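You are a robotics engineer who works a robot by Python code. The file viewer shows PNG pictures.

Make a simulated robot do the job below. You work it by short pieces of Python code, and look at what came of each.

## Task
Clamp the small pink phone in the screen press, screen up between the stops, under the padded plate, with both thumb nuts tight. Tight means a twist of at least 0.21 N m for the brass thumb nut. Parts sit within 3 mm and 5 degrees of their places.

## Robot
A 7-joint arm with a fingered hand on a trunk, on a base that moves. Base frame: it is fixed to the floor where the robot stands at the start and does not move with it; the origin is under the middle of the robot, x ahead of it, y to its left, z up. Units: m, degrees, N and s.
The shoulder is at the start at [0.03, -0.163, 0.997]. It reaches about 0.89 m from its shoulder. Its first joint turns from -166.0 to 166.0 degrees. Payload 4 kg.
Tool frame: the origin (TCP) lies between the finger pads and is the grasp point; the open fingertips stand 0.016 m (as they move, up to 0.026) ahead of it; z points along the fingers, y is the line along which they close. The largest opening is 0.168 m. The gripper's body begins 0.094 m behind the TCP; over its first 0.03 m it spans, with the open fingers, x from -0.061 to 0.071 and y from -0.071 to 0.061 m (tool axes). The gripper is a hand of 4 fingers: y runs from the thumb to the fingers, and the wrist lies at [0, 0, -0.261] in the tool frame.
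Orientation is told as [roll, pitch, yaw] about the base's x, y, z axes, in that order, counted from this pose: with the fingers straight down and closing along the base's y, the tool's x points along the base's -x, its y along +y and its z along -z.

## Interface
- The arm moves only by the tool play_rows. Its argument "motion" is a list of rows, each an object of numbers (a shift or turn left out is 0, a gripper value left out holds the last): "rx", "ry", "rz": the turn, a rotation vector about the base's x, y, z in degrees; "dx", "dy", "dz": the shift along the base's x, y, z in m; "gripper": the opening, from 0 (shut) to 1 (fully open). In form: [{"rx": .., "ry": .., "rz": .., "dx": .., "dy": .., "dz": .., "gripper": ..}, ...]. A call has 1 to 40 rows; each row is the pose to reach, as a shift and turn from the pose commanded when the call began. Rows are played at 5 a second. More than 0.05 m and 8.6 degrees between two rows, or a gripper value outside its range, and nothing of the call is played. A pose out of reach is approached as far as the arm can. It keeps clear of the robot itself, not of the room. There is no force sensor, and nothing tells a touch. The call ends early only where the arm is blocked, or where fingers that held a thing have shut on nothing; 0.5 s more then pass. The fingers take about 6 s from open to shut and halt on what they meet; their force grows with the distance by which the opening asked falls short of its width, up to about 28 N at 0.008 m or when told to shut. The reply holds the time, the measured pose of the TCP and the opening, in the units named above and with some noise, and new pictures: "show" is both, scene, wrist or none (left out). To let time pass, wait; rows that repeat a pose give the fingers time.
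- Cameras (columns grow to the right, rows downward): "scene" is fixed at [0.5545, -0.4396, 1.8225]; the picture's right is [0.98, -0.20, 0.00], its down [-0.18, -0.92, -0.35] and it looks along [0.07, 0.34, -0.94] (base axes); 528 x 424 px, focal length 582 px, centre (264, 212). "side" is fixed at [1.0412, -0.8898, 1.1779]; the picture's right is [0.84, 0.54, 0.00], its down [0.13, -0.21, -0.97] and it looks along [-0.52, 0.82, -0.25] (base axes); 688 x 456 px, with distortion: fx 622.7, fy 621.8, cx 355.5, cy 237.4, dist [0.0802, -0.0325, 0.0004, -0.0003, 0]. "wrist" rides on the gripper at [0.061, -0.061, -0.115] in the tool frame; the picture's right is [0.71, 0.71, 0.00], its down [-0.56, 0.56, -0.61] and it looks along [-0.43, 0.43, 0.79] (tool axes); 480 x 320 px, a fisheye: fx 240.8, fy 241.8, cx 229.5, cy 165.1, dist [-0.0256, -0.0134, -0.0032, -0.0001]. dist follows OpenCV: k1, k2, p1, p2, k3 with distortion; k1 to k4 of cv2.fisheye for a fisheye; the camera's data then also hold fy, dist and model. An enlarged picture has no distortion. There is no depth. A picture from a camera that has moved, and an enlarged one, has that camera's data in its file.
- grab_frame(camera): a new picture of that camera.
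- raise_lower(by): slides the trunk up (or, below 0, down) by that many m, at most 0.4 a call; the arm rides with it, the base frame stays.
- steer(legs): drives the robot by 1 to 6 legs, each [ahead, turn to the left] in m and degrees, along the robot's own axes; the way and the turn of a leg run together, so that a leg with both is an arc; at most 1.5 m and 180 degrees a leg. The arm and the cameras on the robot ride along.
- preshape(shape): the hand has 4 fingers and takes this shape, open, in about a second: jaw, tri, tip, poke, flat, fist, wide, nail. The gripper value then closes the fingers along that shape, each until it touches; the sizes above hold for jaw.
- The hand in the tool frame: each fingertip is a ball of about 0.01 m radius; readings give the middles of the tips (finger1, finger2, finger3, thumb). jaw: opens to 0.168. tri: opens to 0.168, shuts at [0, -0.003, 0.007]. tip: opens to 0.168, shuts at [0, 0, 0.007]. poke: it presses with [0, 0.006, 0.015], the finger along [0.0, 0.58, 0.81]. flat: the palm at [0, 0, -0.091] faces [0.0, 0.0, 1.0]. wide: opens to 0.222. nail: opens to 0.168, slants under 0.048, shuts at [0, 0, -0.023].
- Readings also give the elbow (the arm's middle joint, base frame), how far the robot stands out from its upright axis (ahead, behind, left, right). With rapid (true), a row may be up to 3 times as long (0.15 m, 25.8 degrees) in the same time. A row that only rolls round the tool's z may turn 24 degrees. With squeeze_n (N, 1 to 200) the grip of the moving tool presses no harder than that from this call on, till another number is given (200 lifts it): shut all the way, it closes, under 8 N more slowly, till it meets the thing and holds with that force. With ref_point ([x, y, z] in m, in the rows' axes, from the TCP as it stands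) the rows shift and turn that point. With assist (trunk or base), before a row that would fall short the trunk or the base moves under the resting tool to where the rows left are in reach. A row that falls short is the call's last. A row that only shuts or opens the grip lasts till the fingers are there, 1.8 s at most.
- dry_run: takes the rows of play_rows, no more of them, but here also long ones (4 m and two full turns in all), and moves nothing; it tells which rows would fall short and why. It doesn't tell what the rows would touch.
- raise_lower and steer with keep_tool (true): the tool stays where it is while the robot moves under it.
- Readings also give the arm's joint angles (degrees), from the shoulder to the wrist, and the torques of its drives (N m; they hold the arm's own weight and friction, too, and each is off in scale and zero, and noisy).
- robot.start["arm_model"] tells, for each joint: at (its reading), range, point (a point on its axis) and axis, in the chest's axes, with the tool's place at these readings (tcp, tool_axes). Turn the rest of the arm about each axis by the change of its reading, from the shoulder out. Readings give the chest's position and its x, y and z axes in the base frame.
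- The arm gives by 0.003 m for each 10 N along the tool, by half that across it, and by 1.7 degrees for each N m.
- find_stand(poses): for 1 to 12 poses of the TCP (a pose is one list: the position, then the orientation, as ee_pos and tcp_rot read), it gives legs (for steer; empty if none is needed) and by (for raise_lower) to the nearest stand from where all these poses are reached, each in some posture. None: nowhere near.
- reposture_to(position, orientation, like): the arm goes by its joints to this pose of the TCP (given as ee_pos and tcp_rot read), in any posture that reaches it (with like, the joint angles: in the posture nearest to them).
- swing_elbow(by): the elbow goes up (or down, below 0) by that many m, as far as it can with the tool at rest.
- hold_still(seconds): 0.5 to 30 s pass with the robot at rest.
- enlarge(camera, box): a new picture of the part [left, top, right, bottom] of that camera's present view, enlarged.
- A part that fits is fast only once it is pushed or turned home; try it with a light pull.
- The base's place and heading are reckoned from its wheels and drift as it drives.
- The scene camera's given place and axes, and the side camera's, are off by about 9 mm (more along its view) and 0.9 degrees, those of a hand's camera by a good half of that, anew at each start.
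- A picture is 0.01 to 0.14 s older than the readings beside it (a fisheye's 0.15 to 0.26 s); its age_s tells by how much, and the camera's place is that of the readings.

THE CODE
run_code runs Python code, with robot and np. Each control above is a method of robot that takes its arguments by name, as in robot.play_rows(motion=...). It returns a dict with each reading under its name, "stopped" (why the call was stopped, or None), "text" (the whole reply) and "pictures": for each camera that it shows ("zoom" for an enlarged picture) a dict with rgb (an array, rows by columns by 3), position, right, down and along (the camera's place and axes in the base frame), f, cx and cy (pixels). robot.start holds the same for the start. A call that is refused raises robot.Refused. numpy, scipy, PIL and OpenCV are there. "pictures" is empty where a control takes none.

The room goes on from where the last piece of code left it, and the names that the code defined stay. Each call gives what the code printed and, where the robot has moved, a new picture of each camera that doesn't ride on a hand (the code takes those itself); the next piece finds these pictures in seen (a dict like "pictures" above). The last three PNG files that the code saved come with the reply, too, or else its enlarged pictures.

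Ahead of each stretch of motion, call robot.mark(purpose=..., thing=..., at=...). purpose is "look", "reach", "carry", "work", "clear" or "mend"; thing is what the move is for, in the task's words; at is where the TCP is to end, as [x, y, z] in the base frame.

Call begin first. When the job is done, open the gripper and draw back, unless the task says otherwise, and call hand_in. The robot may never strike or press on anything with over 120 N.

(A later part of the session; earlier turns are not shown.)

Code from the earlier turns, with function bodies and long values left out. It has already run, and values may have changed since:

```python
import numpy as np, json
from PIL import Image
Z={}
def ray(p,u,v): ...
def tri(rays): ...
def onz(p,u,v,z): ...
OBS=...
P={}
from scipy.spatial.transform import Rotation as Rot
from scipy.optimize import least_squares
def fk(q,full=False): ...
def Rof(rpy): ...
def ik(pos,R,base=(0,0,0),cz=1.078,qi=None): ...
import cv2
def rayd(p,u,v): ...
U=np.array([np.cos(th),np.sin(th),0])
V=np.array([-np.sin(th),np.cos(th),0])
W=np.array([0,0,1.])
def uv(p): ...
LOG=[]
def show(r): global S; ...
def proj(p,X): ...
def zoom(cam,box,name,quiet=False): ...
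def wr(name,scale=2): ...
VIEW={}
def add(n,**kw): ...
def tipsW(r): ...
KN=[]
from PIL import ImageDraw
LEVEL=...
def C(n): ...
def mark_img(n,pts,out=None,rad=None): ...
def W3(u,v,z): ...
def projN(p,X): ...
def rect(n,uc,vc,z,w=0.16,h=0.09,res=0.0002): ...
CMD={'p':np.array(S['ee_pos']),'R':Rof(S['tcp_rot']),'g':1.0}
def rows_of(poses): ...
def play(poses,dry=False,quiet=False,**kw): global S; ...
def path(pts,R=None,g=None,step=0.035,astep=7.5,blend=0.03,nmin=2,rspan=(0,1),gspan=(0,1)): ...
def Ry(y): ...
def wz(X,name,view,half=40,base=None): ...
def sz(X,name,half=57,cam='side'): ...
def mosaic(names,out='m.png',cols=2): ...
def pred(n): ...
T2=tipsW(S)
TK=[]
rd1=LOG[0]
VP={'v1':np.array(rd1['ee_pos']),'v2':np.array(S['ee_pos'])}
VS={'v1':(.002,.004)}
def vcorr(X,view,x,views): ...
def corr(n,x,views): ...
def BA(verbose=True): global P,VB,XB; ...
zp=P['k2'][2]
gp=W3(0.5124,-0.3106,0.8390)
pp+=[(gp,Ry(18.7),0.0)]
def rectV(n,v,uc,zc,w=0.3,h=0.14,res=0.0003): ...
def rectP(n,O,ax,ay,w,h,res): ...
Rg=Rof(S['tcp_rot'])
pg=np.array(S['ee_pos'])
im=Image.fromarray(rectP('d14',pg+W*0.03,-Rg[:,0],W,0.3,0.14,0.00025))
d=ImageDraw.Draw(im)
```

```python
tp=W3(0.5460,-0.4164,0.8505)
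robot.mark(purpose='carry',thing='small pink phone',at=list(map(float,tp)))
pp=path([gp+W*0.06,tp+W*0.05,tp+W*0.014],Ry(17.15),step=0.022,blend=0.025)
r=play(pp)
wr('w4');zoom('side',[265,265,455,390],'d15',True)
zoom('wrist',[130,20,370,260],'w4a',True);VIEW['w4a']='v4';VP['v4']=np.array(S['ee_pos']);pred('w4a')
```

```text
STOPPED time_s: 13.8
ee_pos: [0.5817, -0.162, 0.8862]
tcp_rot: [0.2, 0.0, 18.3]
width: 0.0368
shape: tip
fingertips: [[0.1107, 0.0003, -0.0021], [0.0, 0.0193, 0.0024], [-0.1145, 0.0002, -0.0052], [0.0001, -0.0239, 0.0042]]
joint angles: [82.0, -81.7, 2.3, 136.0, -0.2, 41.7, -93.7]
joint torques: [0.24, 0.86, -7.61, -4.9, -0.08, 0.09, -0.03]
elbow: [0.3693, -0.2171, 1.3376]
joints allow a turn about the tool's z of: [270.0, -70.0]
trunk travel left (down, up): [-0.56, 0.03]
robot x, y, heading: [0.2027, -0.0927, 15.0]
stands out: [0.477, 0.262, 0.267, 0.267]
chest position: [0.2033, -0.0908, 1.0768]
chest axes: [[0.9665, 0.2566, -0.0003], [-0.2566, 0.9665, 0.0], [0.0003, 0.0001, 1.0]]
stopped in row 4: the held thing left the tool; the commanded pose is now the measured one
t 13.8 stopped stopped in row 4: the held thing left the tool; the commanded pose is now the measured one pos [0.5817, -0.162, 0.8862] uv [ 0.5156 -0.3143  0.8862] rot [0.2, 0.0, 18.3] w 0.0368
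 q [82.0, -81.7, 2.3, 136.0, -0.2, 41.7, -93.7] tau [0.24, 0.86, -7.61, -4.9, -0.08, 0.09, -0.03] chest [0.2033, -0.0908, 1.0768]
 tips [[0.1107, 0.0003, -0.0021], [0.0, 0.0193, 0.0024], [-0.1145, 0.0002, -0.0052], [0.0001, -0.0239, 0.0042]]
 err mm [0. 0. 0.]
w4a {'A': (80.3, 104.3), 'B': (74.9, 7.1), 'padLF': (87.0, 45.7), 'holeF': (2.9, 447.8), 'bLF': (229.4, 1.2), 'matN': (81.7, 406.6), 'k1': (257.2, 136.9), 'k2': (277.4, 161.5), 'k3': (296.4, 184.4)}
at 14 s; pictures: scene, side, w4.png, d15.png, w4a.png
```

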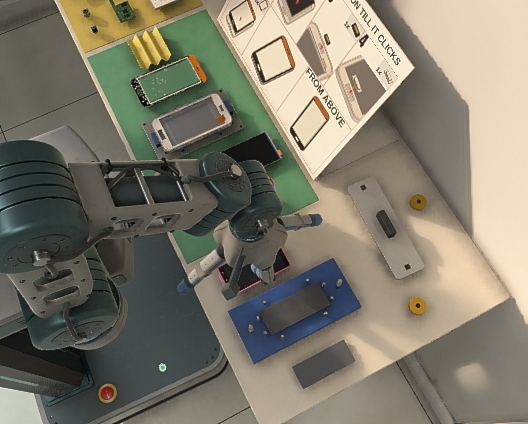

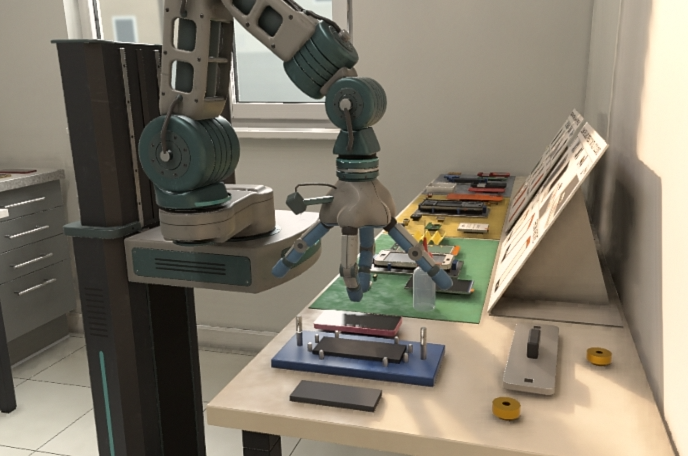

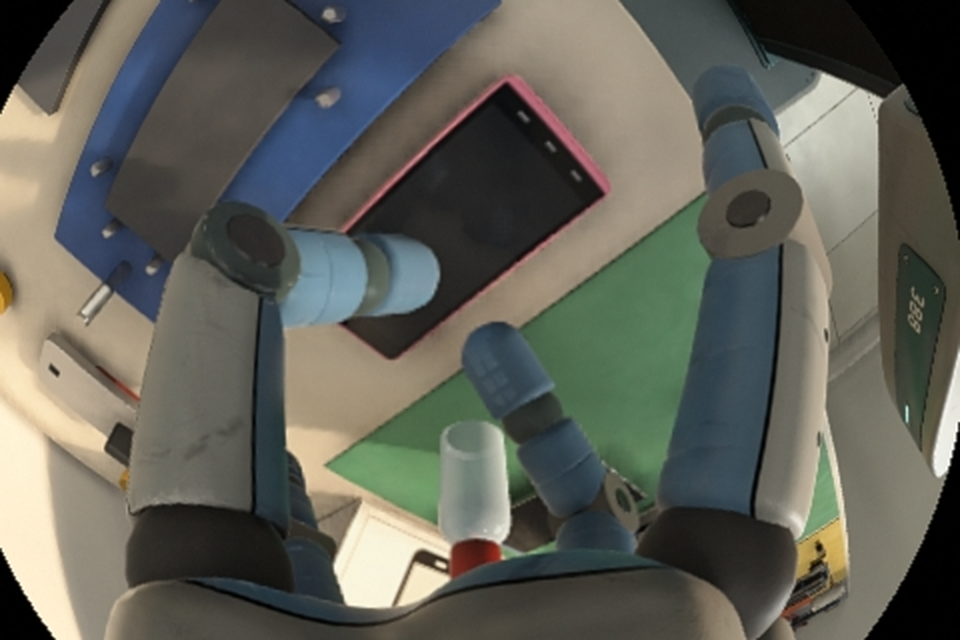

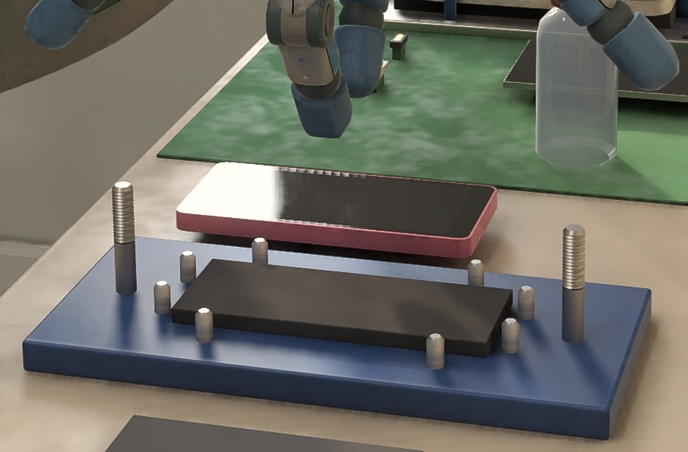

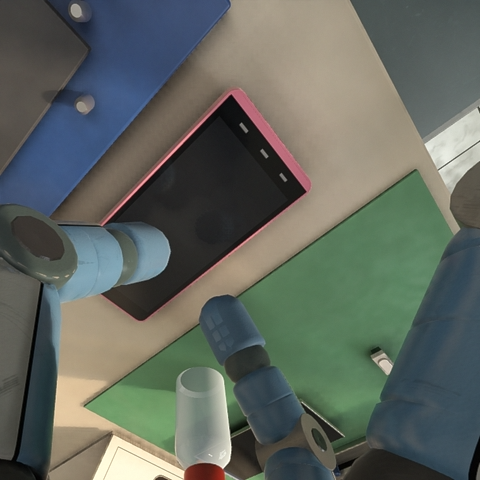

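```python
add('w4a',A=(80.5,105.5),B=(75.5,10),padLF=(89,48),bLF=(230,4),matN=(83,406))
BA(False)
zp=P['k2'][2]
sz(gp,'d16')
Image.fromarray(np.vstack([rect(n,0.51,-0.313,zp,h=0.08) for n in('w4a','d16')])).save('r.png')
for k,px in zip(('k1','k2','k3'),[(244,128),(264,153.5),(283,177.5)]): print(uv(onz(C('w4a'),*px,zp)))
def zat(n,px,X):
    o,d=ray(C(n),*px);t=((X-o)[:2]@d[:2])/(d[:2]@d[:2]);return (o+d*t)[2]
print('table',zat('d4',(58,370),P['bLN']),zat('d5',(526,425),P['bRN']))
X=onz(C('d3'),330,204,zp);print(uv(X),'phone bottom',zat('d3',(330,238),X))
for l in LOG: print(l['joint angles'],l['joint torques'])
```

```text
res padLF w1b [0.1 2. ]
cams/sig [-1.1 -0.5  0.2  0.8 -0.5  0.8  0.3  0.1  0.2 -0.6  1.1 -0.2 -0.2 -0.
  0.8  0.5  0.4  0.5 -0.5 -0.3  0.5]
sd postL [0.6 0.6 0.6]
v1 [ 1.6  2.9 -0.6] [ 0.1  -0.04 -0.06]
v2 [-0.   0.2 -0.1] [0.   0.01 0.01]
v4 [-0.1 -0.3  0.1] [-0.   -0.02 -0.01]
[ 0.4626 -0.3342  0.8353]
[ 0.4624 -0.3201  0.8353]
[ 0.462  -0.3056  0.8353]
table 0.820475059888933 0.8206697209977084
[ 0.5157 -0.3375  0.8353] phone bottom 0.8264870548129131
[99.9, -47.5, -12.7, 102.6, -50.1, 90.0, -92.4] [0.27, 0.46, -5.56, -5.58, -0.09, -0.08, -0.01]
[99.9, -47.5, -12.6, 102.7, -50.1, 90.0, -92.3] [0.22, 0.53, -5.61, -5.77, 0.01, 0.01, 0.03]
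[67.1, -64.1, -5.3, 146.2, -0.3, 39.1, -96.4] [0.38, 0.55, -6.13, -4.38, -0.06, -0.03, -0.01]
[76.5, -76.1, 8.4, 141.8, -0.3, 29.9, -93.8] [0.12, 0.61, -8.26, -3.99, 0.03, 0.01, 0.04]
[82.0, -81.7, 2.3, 136.0, -0.2, 41.7, -93.7] [0.24, 0.86, -7.61, -4.9, -0.08, 0.09, -0.03]
at 15 s; pictures: d16.png, r.png
```

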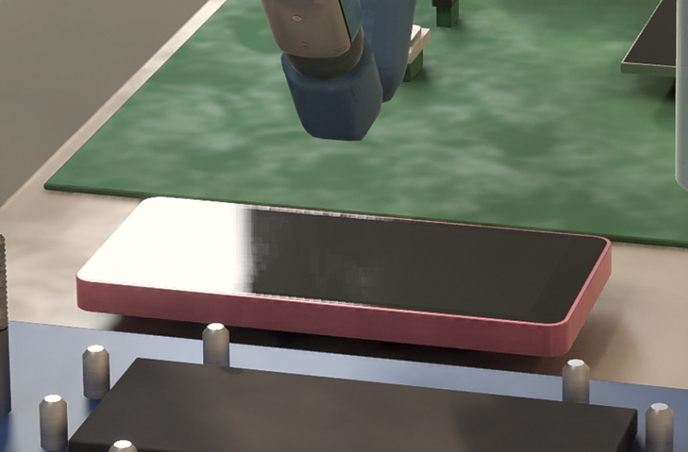

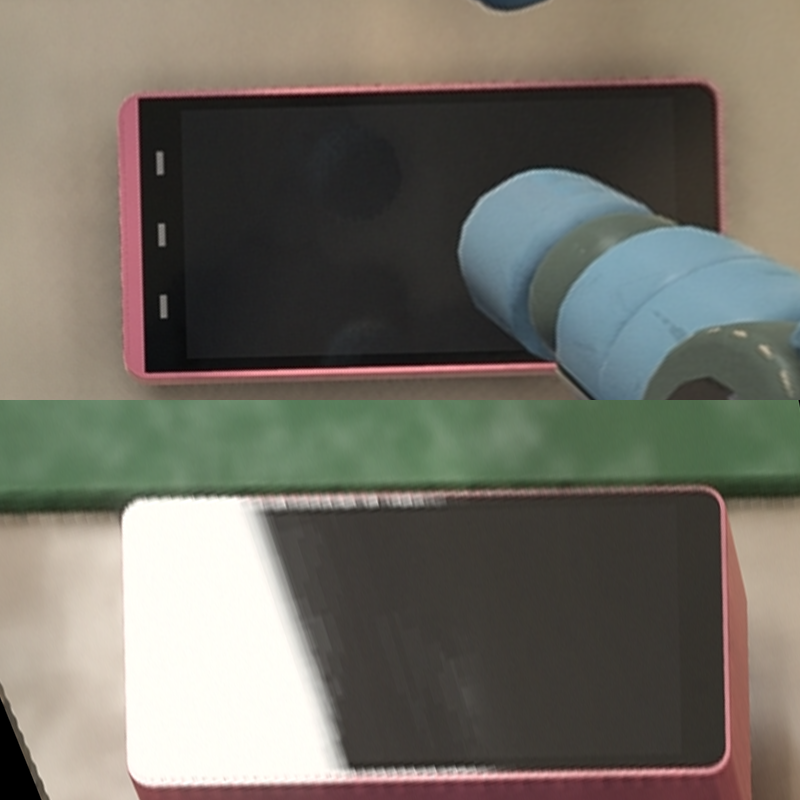

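```python
gp=W3(0.5135,-0.3158,0.8366)
robot.mark(purpose='mend',thing='small pink phone',at=list(map(float,gp)))
pp=path([gp+W*0.02],Ry(17.6),step=0.004,nmin=10)
pp=[(p,R,0.064/0.168) for p,R,g in pp]
r=play(pp,squeeze_n=200)
zoom('wrist',[140,50,320,230],'w5a',True);sz(gp,'d17')
T=tipsW(S);print([uv(t) for t in T])
```

```text
t 17.5 stopped None pos [0.5794, -0.1647, 0.8547] uv [ 0.5127 -0.3162  0.8547] rot [0.3, 0.1, 17.9] w 0.0625
 q [81.6, -80.8, 7.3, 138.1, -0.3, 34.7, -93.7] tau [-0.03, 0.6, -8.28, -4.13, 0.07, -0.04, -0.02] chest [0.2031, -0.091, 1.0769]
 tips [[0.1238, 0.0002, -0.0134], [-0.0002, 0.0424, 0.0073], [-0.1235, -0.0002, -0.013], [0.0, -0.0412, 0.0066]]
 err mm [-0.7 -0.6 -1.9]
[array([ 0.389 , -0.3206,  0.8683]), array([ 0.5113, -0.2738,  0.8476]), array([ 0.6361, -0.312 ,  0.8675]), array([ 0.5142, -0.3574,  0.8479])]
at 18 s; pictures: scene, side, w5a.png, d17.png
```

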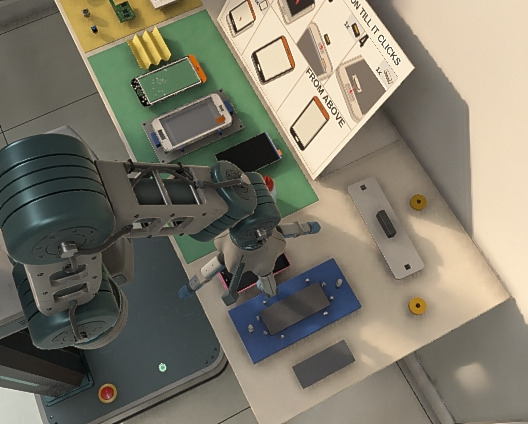

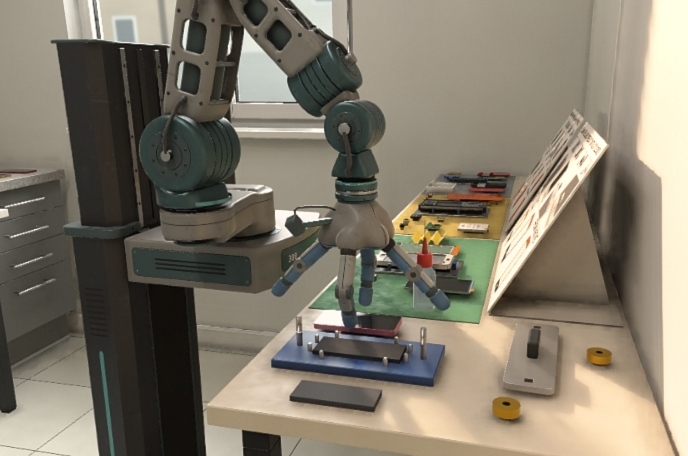

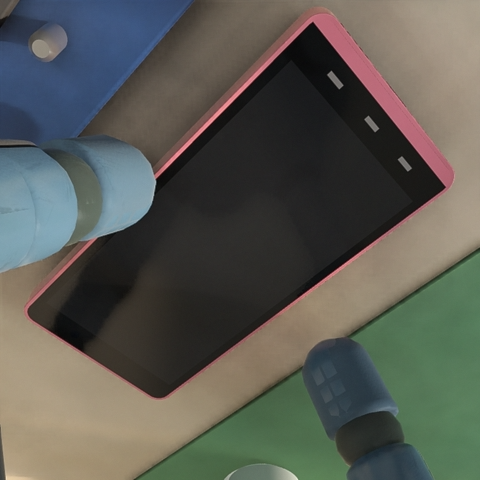

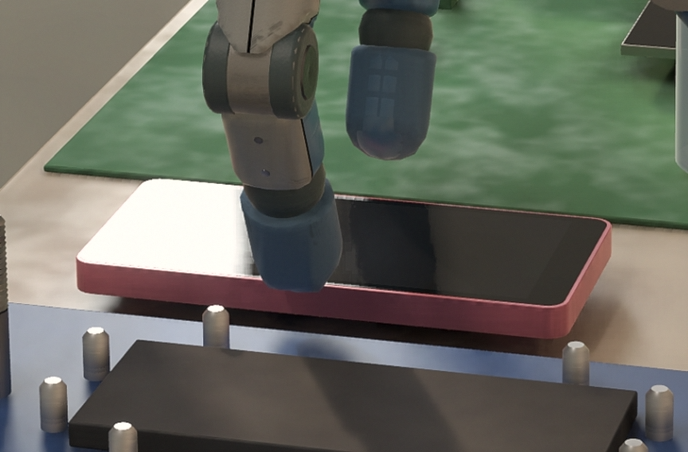

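```python
def sync():
    CMD['p']=np.array(S['ee_pos']);CMD['R']=Rof(S['tcp_rot'])
sync()
mark_img('w5a',[T[1],T[3]],'a',rad=0.0095);mark_img('d17',[T[1],T[3]],'b',rad=0.0095);pred('w5a')
mosaic(['a','b'])
Image.fromarray(rect('w5a',0.51,-0.333,zp,h=0.12)).save('r.png')
```

```text
w5a {'A': (45.5, 51.7), 'k1': (366.5, 102.7), 'k2': (402.0, 144.1), 'k3': (435.0, 182.2)}
at 18 s; pictures: b.png, m.png, r.png
```

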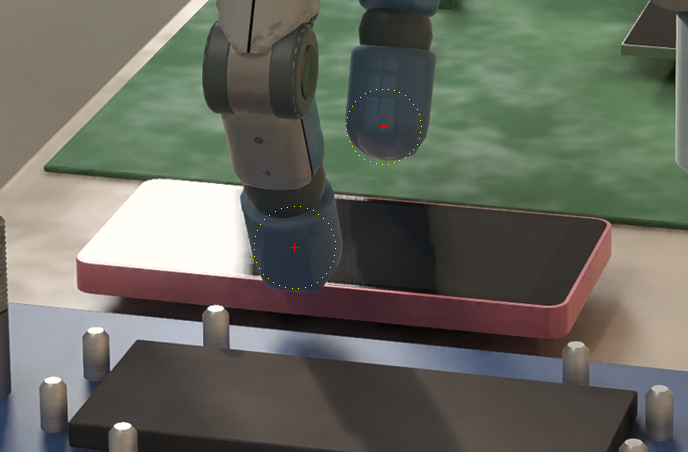

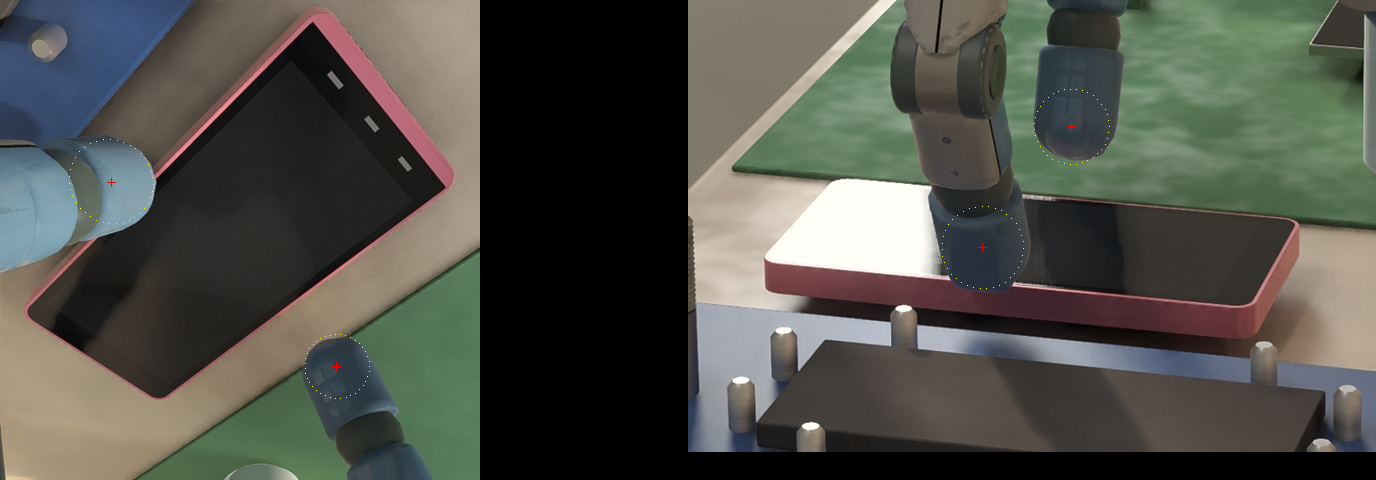

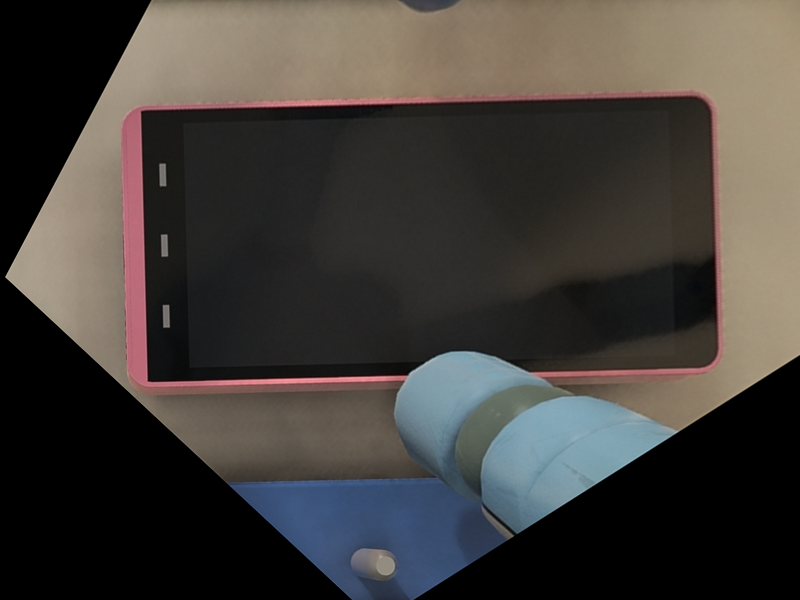

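```python
show(robot.hold_still(seconds=0.5))
zoom('wrist',[140,50,320,230],'w5a',True);pred('w5a')
T=tipsW(S);print([uv(t) for t in T])
Image.fromarray(rect('w5a',0.51,-0.333,zp,h=0.12)).save('r.png')
```

```text
t 18.0 stopped None pos [0.5794, -0.1646, 0.8548] uv [ 0.5127 -0.3161  0.8548] rot [0.2, 0.0, 17.9] w 0.0625
 q [81.6, -80.8, 7.3, 138.1, -0.3, 34.7, -93.6] tau [0.1, 0.37, -8.12, -4.23, 0.02, 0.04, 0.01] chest [0.203, -0.091, 1.0769]
 tips [[0.1238, 0.0002, -0.0134], [-0.0002, 0.0424, 0.0073], [-0.1235, -0.0002, -0.013], [0.0, -0.0412, 0.0066]]
w5a {'A': (45.6, 51.6), 'k1': (366.4, 102.7), 'k2': (401.8, 144.0), 'k3': (434.8, 182.1)}
[array([ 0.389 , -0.3205,  0.8682]), array([ 0.5113, -0.2737,  0.8476]), array([ 0.6361, -0.3119,  0.8678]), array([ 0.5142, -0.3573,  0.8481])]
at 18 s; pictures: scene, side, w5a.png, r.png
```

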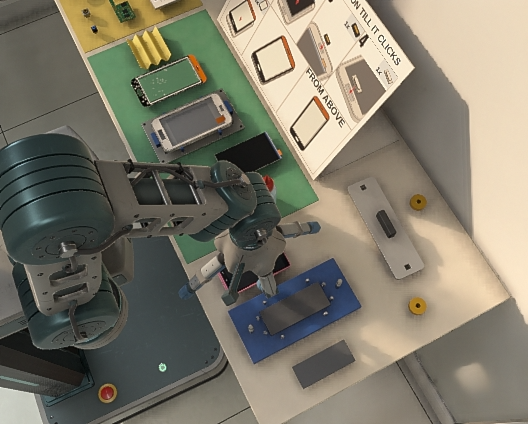

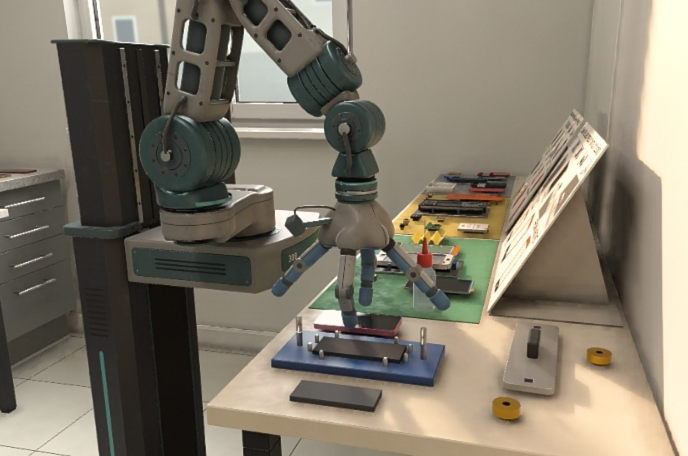

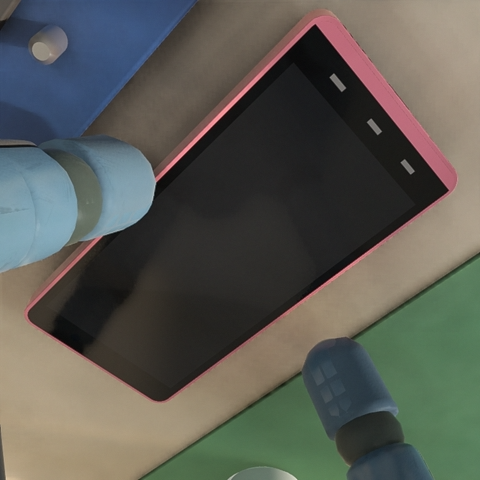

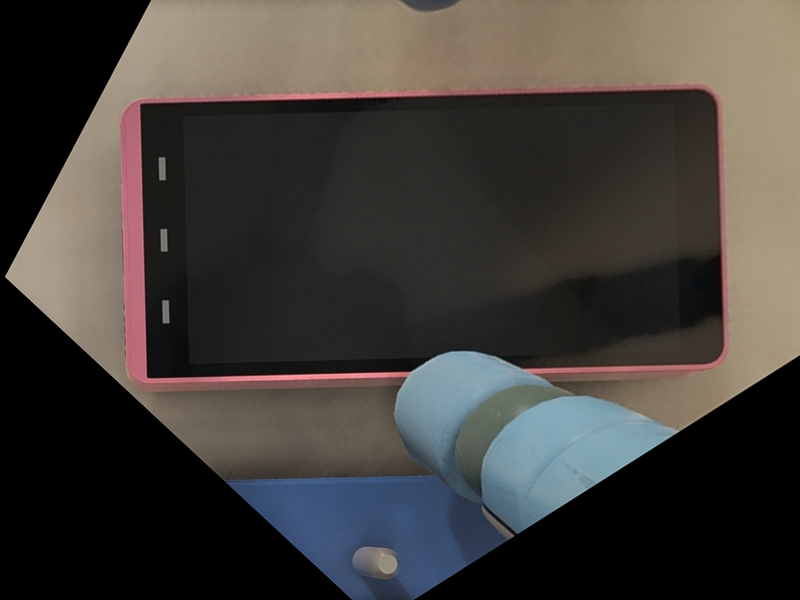

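```python
VS['v2']=(.0015,.003)
sync()
gp=W3(0.5146,-0.3167,0.8374)
robot.mark(purpose='mend',thing='small pink phone',at=list(map(float,gp)))
pp=path([gp+W*0.008,gp],Ry(17.4),step=0.006)
r=play(pp);print([uv(t) for t in tipsW(S)])
if abs(S['ee_pos'][2]-gp[2])<0.001:
    r=play([(gp,Ry(17.4),0.052/0.168)]*2)
zoom('wrist',[140,50,340,250],'w6a',True);sz(gp,'d18')
```

```text
t 19.2 stopped None pos [0.5813, -0.1639, 0.8381] uv [ 0.5147 -0.316   0.8381] rot [-0.3, 0.3, 17.4] w 0.063
 q [84.9, -84.9, 12.7, 135.6, 0.2, 32.0, -92.7] tau [0.03, 0.3, -9.24, -3.74, -0.01, -0.05, 0.07] chest [0.2031, -0.0909, 1.0771]
 tips [[0.1238, 0.0002, -0.0134], [-0.0002, 0.0424, 0.0073], [-0.1235, -0.0002, -0.013], [0.0, -0.0421, 0.007]]
 err mm [-0.1  0.7  0.7]
[array([ 0.391 , -0.3192,  0.8521]), array([ 0.5137, -0.2736,  0.8306]), array([ 0.6382, -0.3127,  0.8505]), array([ 0.5159, -0.3581,  0.8313])]
t 20.3 stopped None pos [0.5811, -0.1639, 0.838] uv [ 0.5145 -0.3159  0.838 ] rot [-0.3, 0.2, 17.4] w 0.0546
 q [84.9, -84.9, 12.7, 135.7, 0.2, 31.9, -92.7] tau [-0.01, 0.33, -8.72, -3.99, -0.07, -0.01, 0.02] chest [0.203, -0.091, 1.0771]
 tips [[0.1183, 0.0004, -0.0069], [-0.0001, 0.0361, 0.0056], [-0.1189, -0.0003, -0.0095], [0.0003, -0.0347, 0.0057]]
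 err mm [-0.3  0.7  0.6]
at 20 s; pictures: scene, side, w6a.png, d18.png
```

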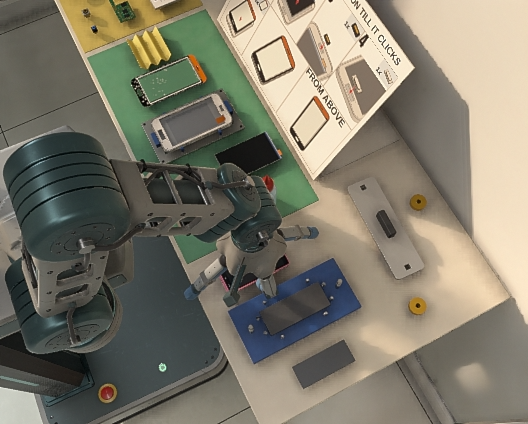

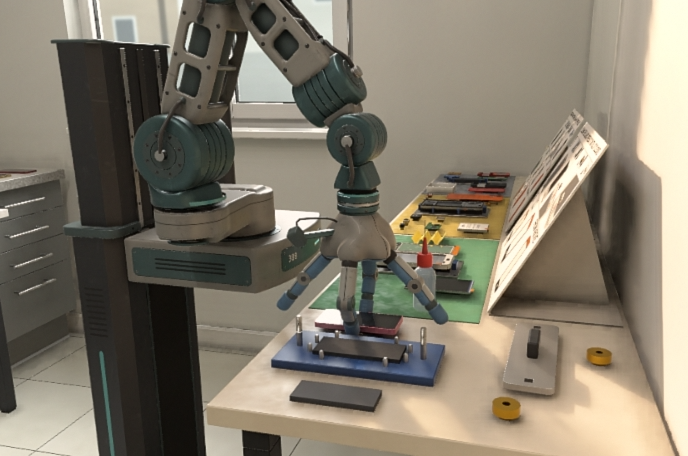

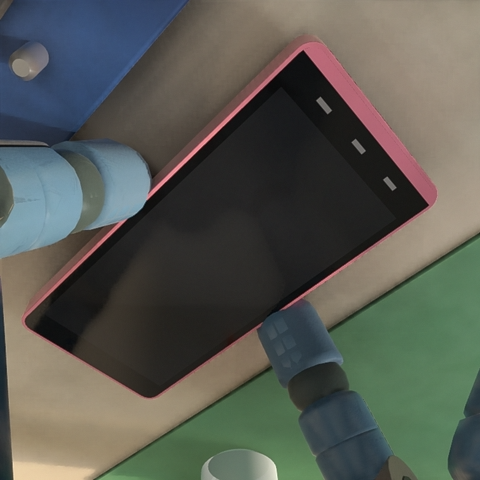

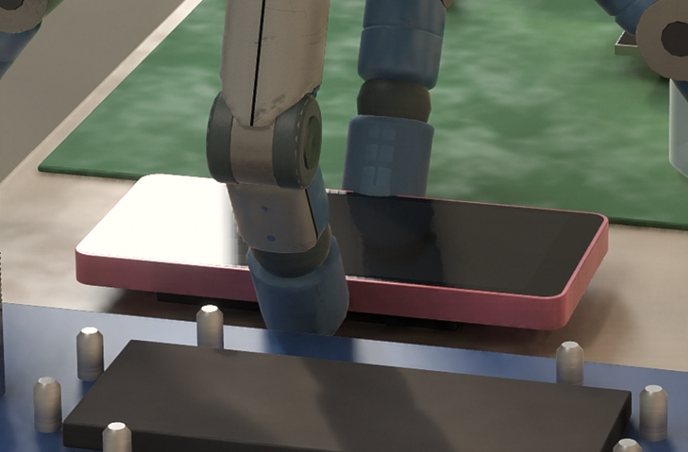

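```python
tp=W3(0.5460,-0.4164,0.8493)
robot.mark(purpose='carry',thing='small pink phone',at=list(map(float,tp)))
r=play(path([gp+W*0.014],step=0.004))
zoom('wrist',[140,50,340,250],'w7a',True);sz(gp,'d19')
```

```text
t 21.7 stopped None pos [0.5805, -0.1642, 0.8539] uv [ 0.5139 -0.3161  0.8539] rot [-0.3, 0.2, 17.4] w 0.0553
 q [84.9, -84.9, 9.9, 135.4, 0.3, 35.0, -92.7] tau [0.02, 0.54, -9.07, -4.56, 0.04, 0.11, 0.02] chest [0.2031, -0.091, 1.0771]
 tips [[0.0977, -0.0002, 0.0051], [-0.0001, 0.0361, 0.0056], [-0.097, -0.0004, 0.0053], [0.0006, -0.0354, 0.0054]]
 err mm [-0.9  0.4  2.5]
at 22 s; pictures: scene, side, w7a.png, d19.png
```

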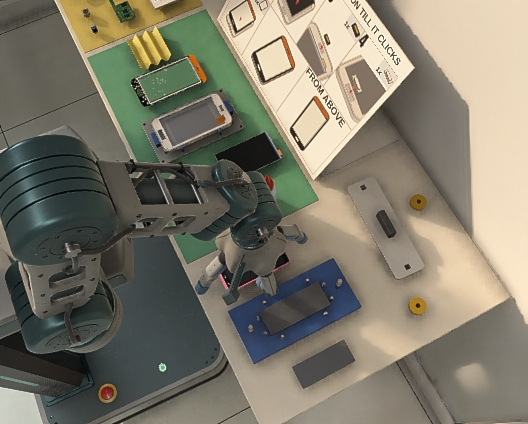

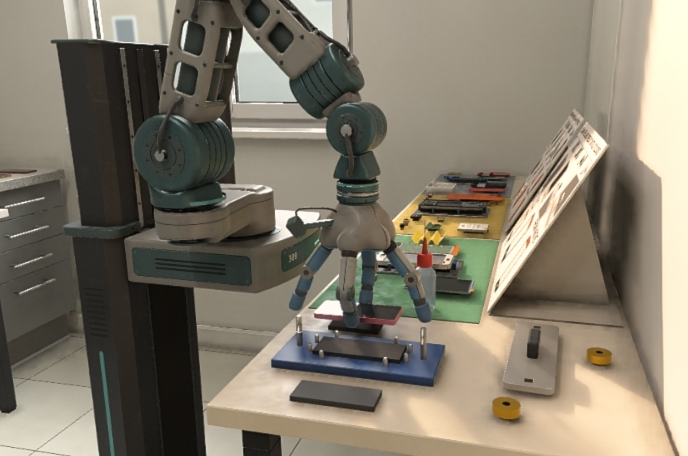

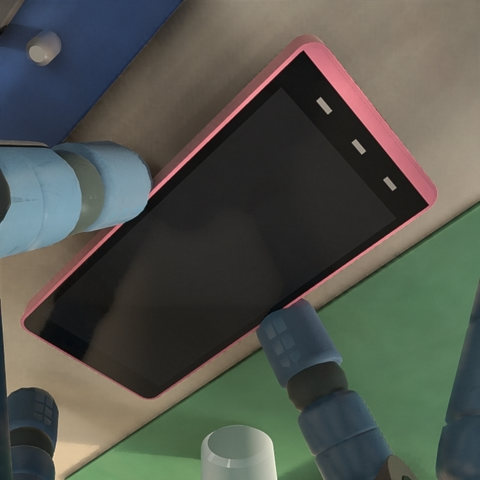

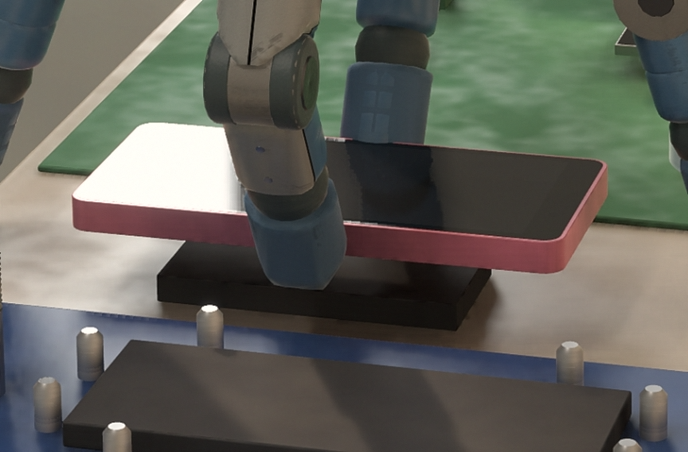

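```python
show(robot.hold_still(seconds=0.6))
show(robot.hold_still(seconds=0.6))
```

```text
t 22.3 stopped None pos [0.5805, -0.1642, 0.8537] uv [ 0.5139 -0.3161  0.8537] rot [-0.3, 0.2, 17.4] w 0.0553
 q [84.9, -84.8, 9.9, 135.4, 0.3, 35.0, -92.7] tau [0.29, 0.28, -8.79, -4.34, 0.07, 0.03, 0.01] chest [0.2031, -0.091, 1.0771]
 tips [[0.0977, -0.0002, 0.0051], [-0.0001, 0.0361, 0.0056], [-0.097, -0.0004, 0.0053], [0.0006, -0.0354, 0.0054]]
t 22.9 stopped None pos [0.5804, -0.1642, 0.8537] uv [ 0.5138 -0.316   0.8537] rot [-0.3, 0.2, 17.4] w 0.0553
 q [84.9, -84.8, 9.9, 135.4, 0.3, 35.0, -92.7] tau [0.24, 0.48, -9.01, -4.52, 0.04, 0.04, 0.03] chest [0.203, -0.091, 1.0771]
 tips [[0.0977, -0.0002, 0.0051], [-0.0001, 0.0361, 0.0056], [-0.097, -0.0004, 0.0053], [0.0006, -0.0354, 0.0054]]
at 23 s; pictures: scene, side
```

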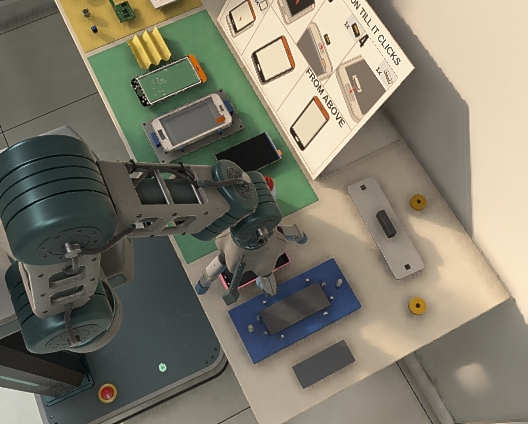

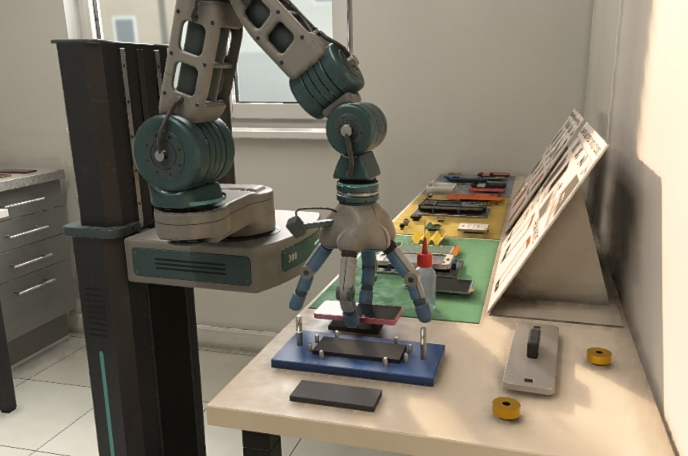

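```python
zoom('side',[275,240,445,352],'d20',True)
Rg=Rof(S['tcp_rot']);pg=np.array(S['ee_pos'])
im=Image.fromarray(rectP('d20',pg+W*0.03,-Rg[:,0],W,0.3,0.14,0.00025));d=ImageDraw.Draw(im)
for sx in(-1,1):
    x=600+sx*0.0835/0.00025;y=280-(0.8737-0.8493-0.03)/0.00025
    d.rectangle([x-16,y,x+16,y+168],outline='red')
    x=600+sx*0.0974/0.00025;y=280-(-0.0052-0.03)/0.00025;d.ellipse([x-38,y-38,x+38,y+38],outline='yellow')
im.save('r.png')
```

```text
at 23 s; pictures: d20.png, r.png
```

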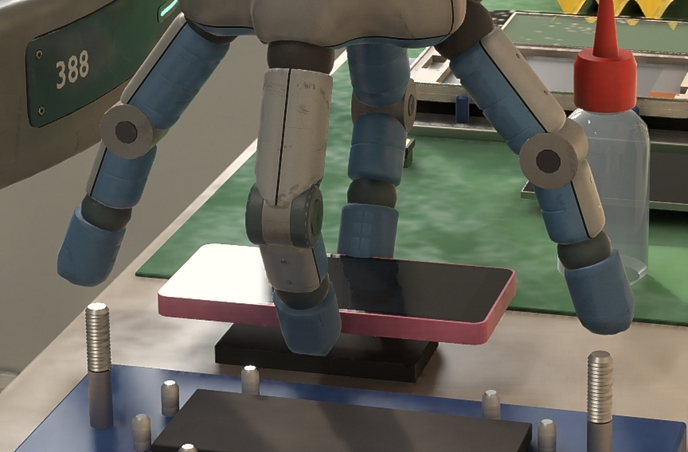

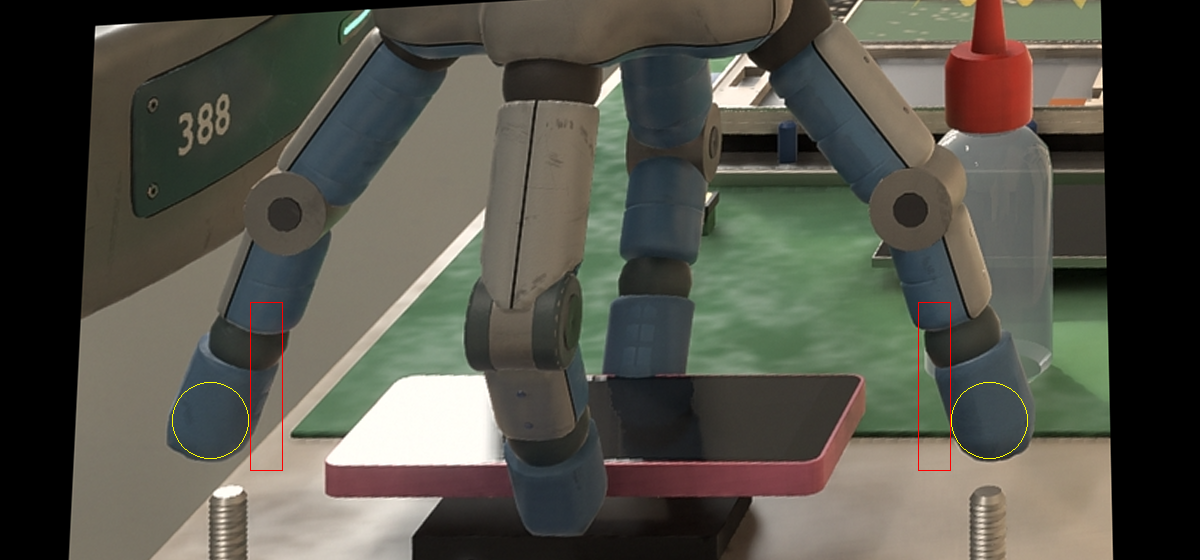

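```python
r=play([(CMD['p'],CMD['R'],None)]*5,squeeze_n=4)
sz(gp,'d21')
```

```text
t 24.4 stopped None pos [0.5804, -0.1642, 0.8537] uv [ 0.5138 -0.316   0.8537] rot [-0.3, 0.2, 17.4] w 0.0548
 q [84.9, -84.8, 9.9, 135.4, 0.3, 35.0, -92.7] tau [0.07, 0.59, -8.87, -4.33, 0.06, 0.04, 0.01] chest [0.203, -0.091, 1.0771]
 tips [[0.1044, -0.0005, 0.0012], [-0.0001, 0.0361, 0.0056], [-0.1053, 0.0007, 0.0023], [0.0001, -0.0368, 0.0068]]
 err mm [-1.   0.4  2.3]
at 24 s; pictures: scene, side, d21.png
```

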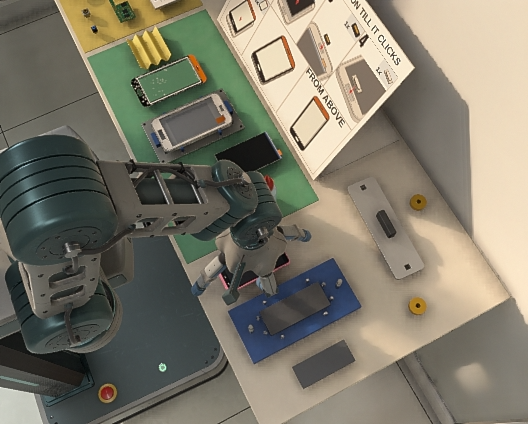

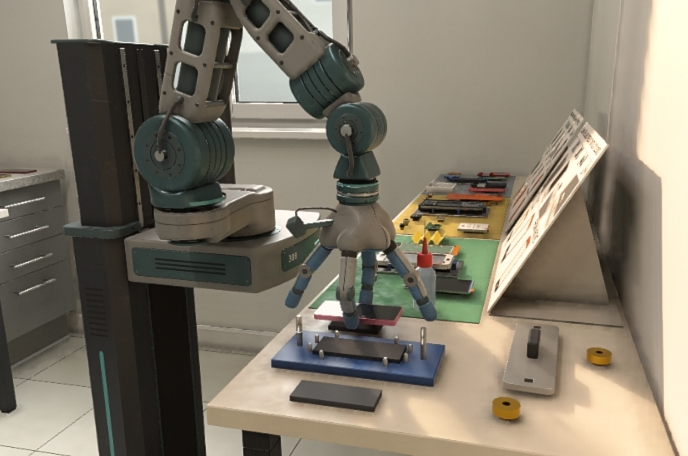

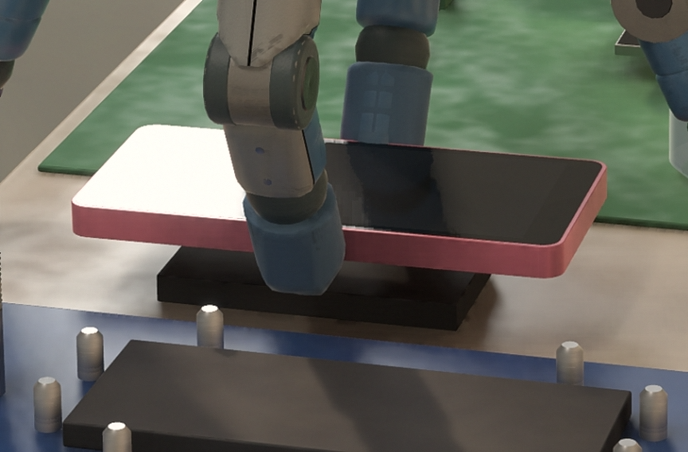

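```python
tp=W3(0.5460,-0.4166,0.8493)
pp=path([gp+W*0.062,tp+W*0.05,tp+W*0.015],Ry(17.2),step=0.014,blend=0.025)
r=play(pp,quiet=True)
show(robot.hold_still(seconds=0.5))
zoom('wrist',[130,20,380,270],'w8a',True);VIEW['w8a']='v8';VP['v8']=np.array(S['ee_pos']);pred('w8a')
sz(tp-U*0.04,'d22');sz(tp+U*0.04,'d23')
```

```text
t 28.6 stopped None pos [0.6387, -0.2527, 0.8658] uv [ 0.5458 -0.4171  0.8658] rot [-0.2, -0.2, 17.0] w 0.0548
 q [86.5, -68.7, 16.3, 122.3, 0.3, 41.1, -110.1] tau [0.3, 0.4, -10.8, -4.94, 0.05, 0.03, 0.0] chest [0.203, -0.091, 1.0771]
 tips [[0.106, 0.0006, 0.0008], [-0.0001, 0.0361, 0.0056], [-0.1054, -0.0007, 0.0015], [0.0001, -0.0368, 0.0068]]
w8a {'postL': (375.8, 144.7), 'postR': (61.1, 388.6), 'A': (289.5, 246.4), 'B': (310.5, 185.4), 'C': (270.8, 133.6), 'D': (194.2, 141.7), 'E': (164.9, 336.3), 'F': (114.8, 339.7), 'G': (74.5, 314.0), 'H': (69.3, 269.6), 'bRF': (120.6, 381.2), 'padLF': (304.3, 204.8), 'padLN': (241.6, 127.7), 'padRF': (134.2, 335.1), 'padRN': (70.3, 293.0), 'holeF': (118.2, 477.4), 'bLF': (426.1, 168.7), 'matN': (193.2, 444.0), 'k1': (422.3, 259.5), 'k2': (433.8, 275.5), 'k3': (444.8, 290.7)}
at 29 s; pictures: scene, side, w8a.png, d22.png, d23.png
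```

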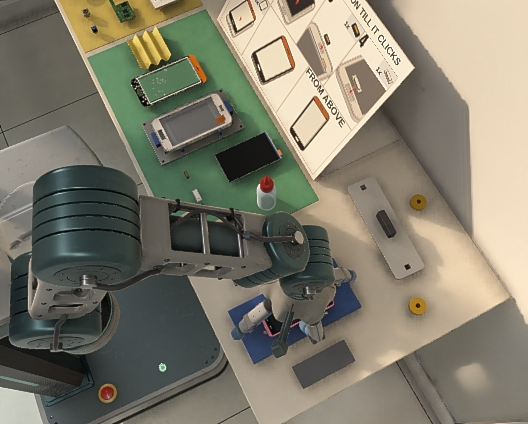

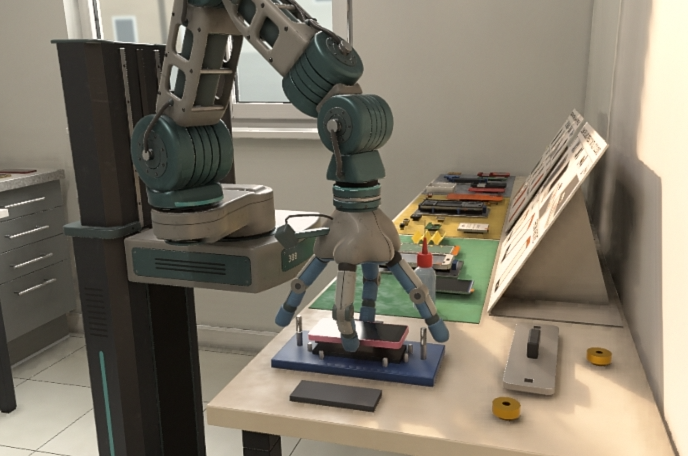

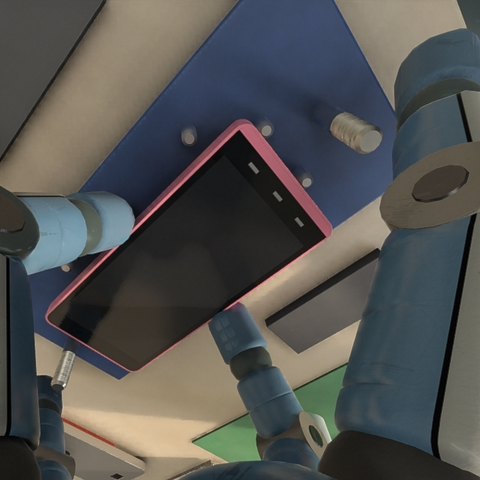

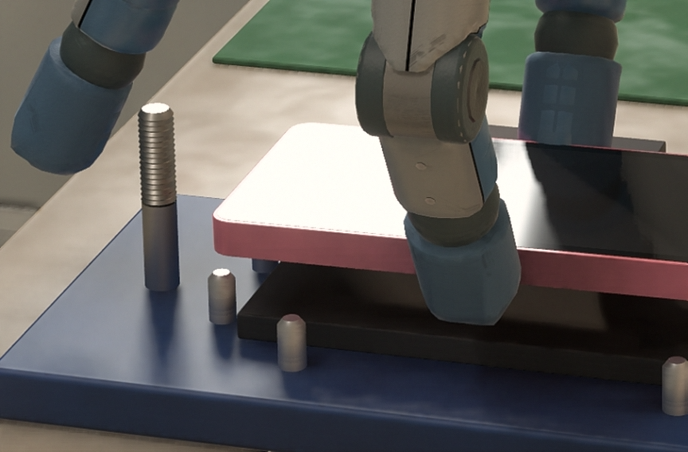

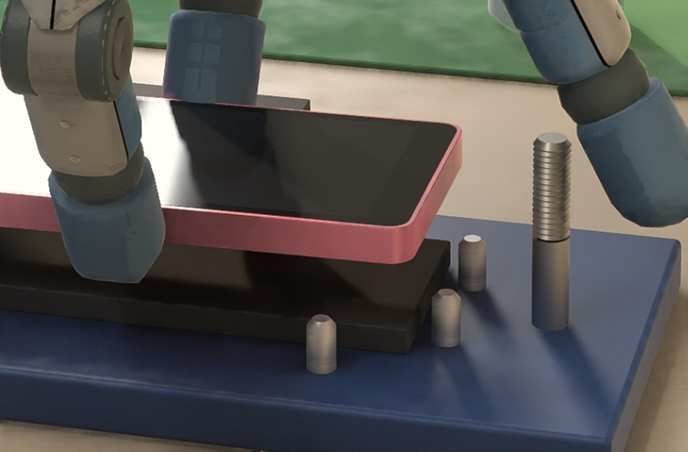

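```python
add('w8a',postL=(370.5,140),postR=(57.5,386),B=(307,182),C=(267,130),D=(189.5,138),H=(65,268),bRF=(118,379),matN=(191,441.5))
VS['v8']=(.001,.004);VS['v4']=(.0015,.004)
BA(False)
def press():
    c=sum(P[k] for k in 'ABCDEFGH')/8;a=P['E']+P['F']+P['G']+P['H']-P['A']-P['B']-P['C']-P['D'];a[2]=0;a/=np.linalg.norm(a)
    return c,a,np.cross(W,a)
pc,pa,pb=press();print(uv(pc),np.degrees(np.arctan2(pa[1],pa[0])),uv(P['postL']),uv(P['postR']))
def rectPress(n,z,w=0.16,h=0.08,res=0.0002,box=(0.0605,0.0285)):
    O=pc.copy();O[2]=z
    im=Image.fromarray(rectP(n,O,pa,pb,w,h,res));d=ImageDraw.Draw(im);cx,cy=im.size[0]/2,im.size[1]/2
    d.rectangle([cx-box[0]/res,cy-box[1]/res,cx+box[0]/res,cy+box[1]/res],outline='lime')
    return np.array(im)
mosaic([rectPress(n,0.8625) for n in('w8a','d22','d23')],cols=1)
```

```text
cams/sig [-1.1 -0.5  0.2  0.7 -0.5  0.8  0.4  0.   0.2 -0.7  1.1 -0.2 -0.1 -0.
  0.8  0.4  0.4  0.5 -0.5 -0.3  0.5]
sd postL [0.8 0.8 0.8]
v1 [ 1.8  1.9 -0.7] [ 0.06 -0.04 -0.07]
v2 [ 0.3 -0.9 -0.4] [-0.03  0.01  0.01]
v4 [ 0.2 -1.5  0.1] [-0.02 -0.05 -0.02]
v8 [-0.6  0.7  0.2] [ 0.14 -0.02 -0.01]
[ 0.5463 -0.4173  0.8425] 16.96851509432189 [ 0.4627 -0.4191  0.8732] [ 0.6297 -0.4155  0.8733]
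at 29 s; pictures: m.png
```

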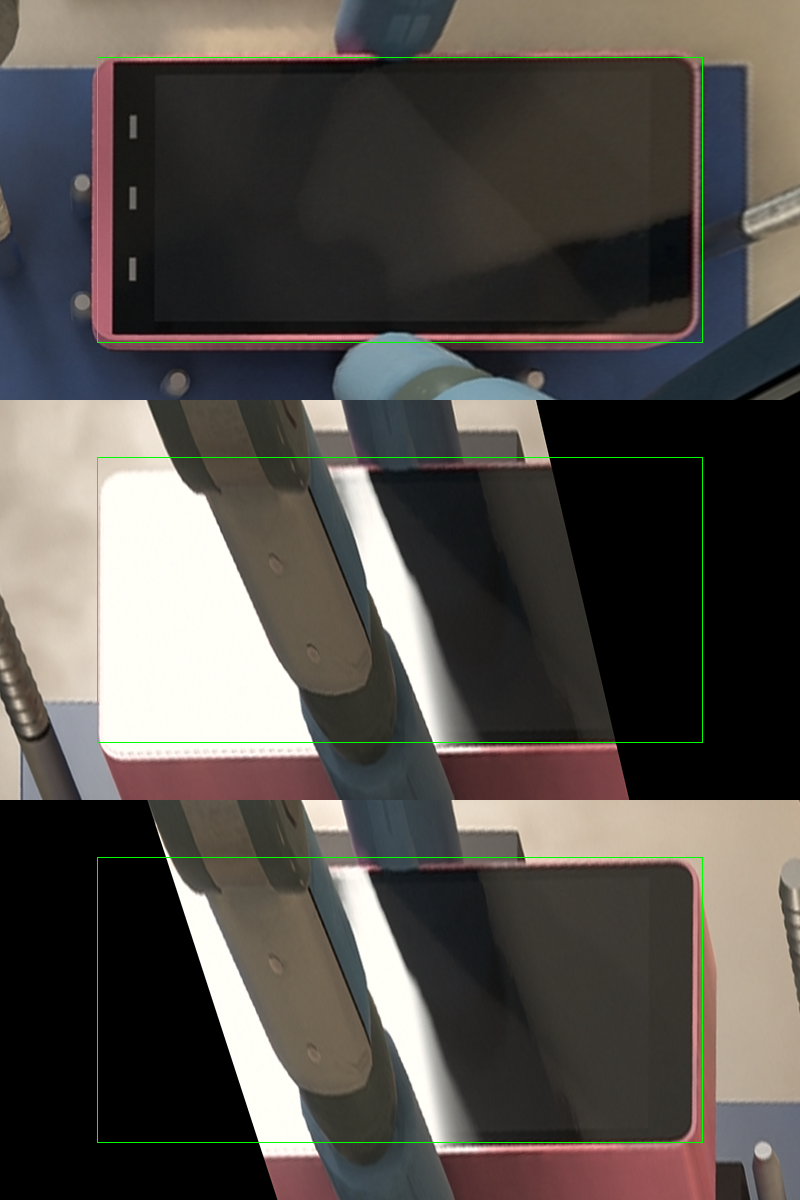

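```python
t1=CMD['p']+pa*0.0003-pb*0.0011-W*0.009
r=play(path([t1],step=0.004),quiet=True)
show(robot.hold_still(seconds=0.5))
zoom('wrist',[130,20,380,270],'w9a',True);VIEW['w9a']='v8';pred('w9a')
sz(tp,'d24')
mosaic([rectPress(n,0.8526) for n in('w9a','d24')],cols=1)
```

```text
t 30.4 stopped None pos [0.6393, -0.2517, 0.8569] uv [ 0.5466 -0.4163  0.8569] rot [-0.2, -0.3, 17.0] w 0.0548
 q [86.4, -68.4, 17.8, 122.6, 0.3, 39.3, -110.3] tau [0.64, 0.74, -10.36, -4.37, 0.18, 0.1, 0.04] chest [0.203, -0.0909, 1.0771]
 tips [[0.1069, -0.0003, 0.0007], [-0.0001, 0.0361, 0.0056], [-0.108, -0.0002, -0.0003], [0.0001, -0.0368, 0.0068]]
w9a {'postL': (389.8, 148.0), 'postR': (52.7, 401.8), 'A': (293.2, 253.7), 'B': (316.3, 190.0), 'C': (274.4, 134.9), 'D': (192.0, 143.4), 'E': (162.0, 345.8), 'F': (109.8, 349.2), 'G': (67.3, 322.9), 'H': (60.8, 277.5), 'bRF': (116.7, 390.1), 'padLF': (309.1, 210.1), 'padLN': (242.9, 128.4), 'padRF': (130.2, 344.1), 'padRN': (62.7, 301.0), 'bLF': (438.9, 172.0), 'matN': (192.0, 451.9), 'k1': (432.6, 266.9), 'k2': (444.2, 283.5), 'k3': (455.3, 299.1)}
at 30 s; pictures: scene, side, w9a.png, d24.png, m.png
```

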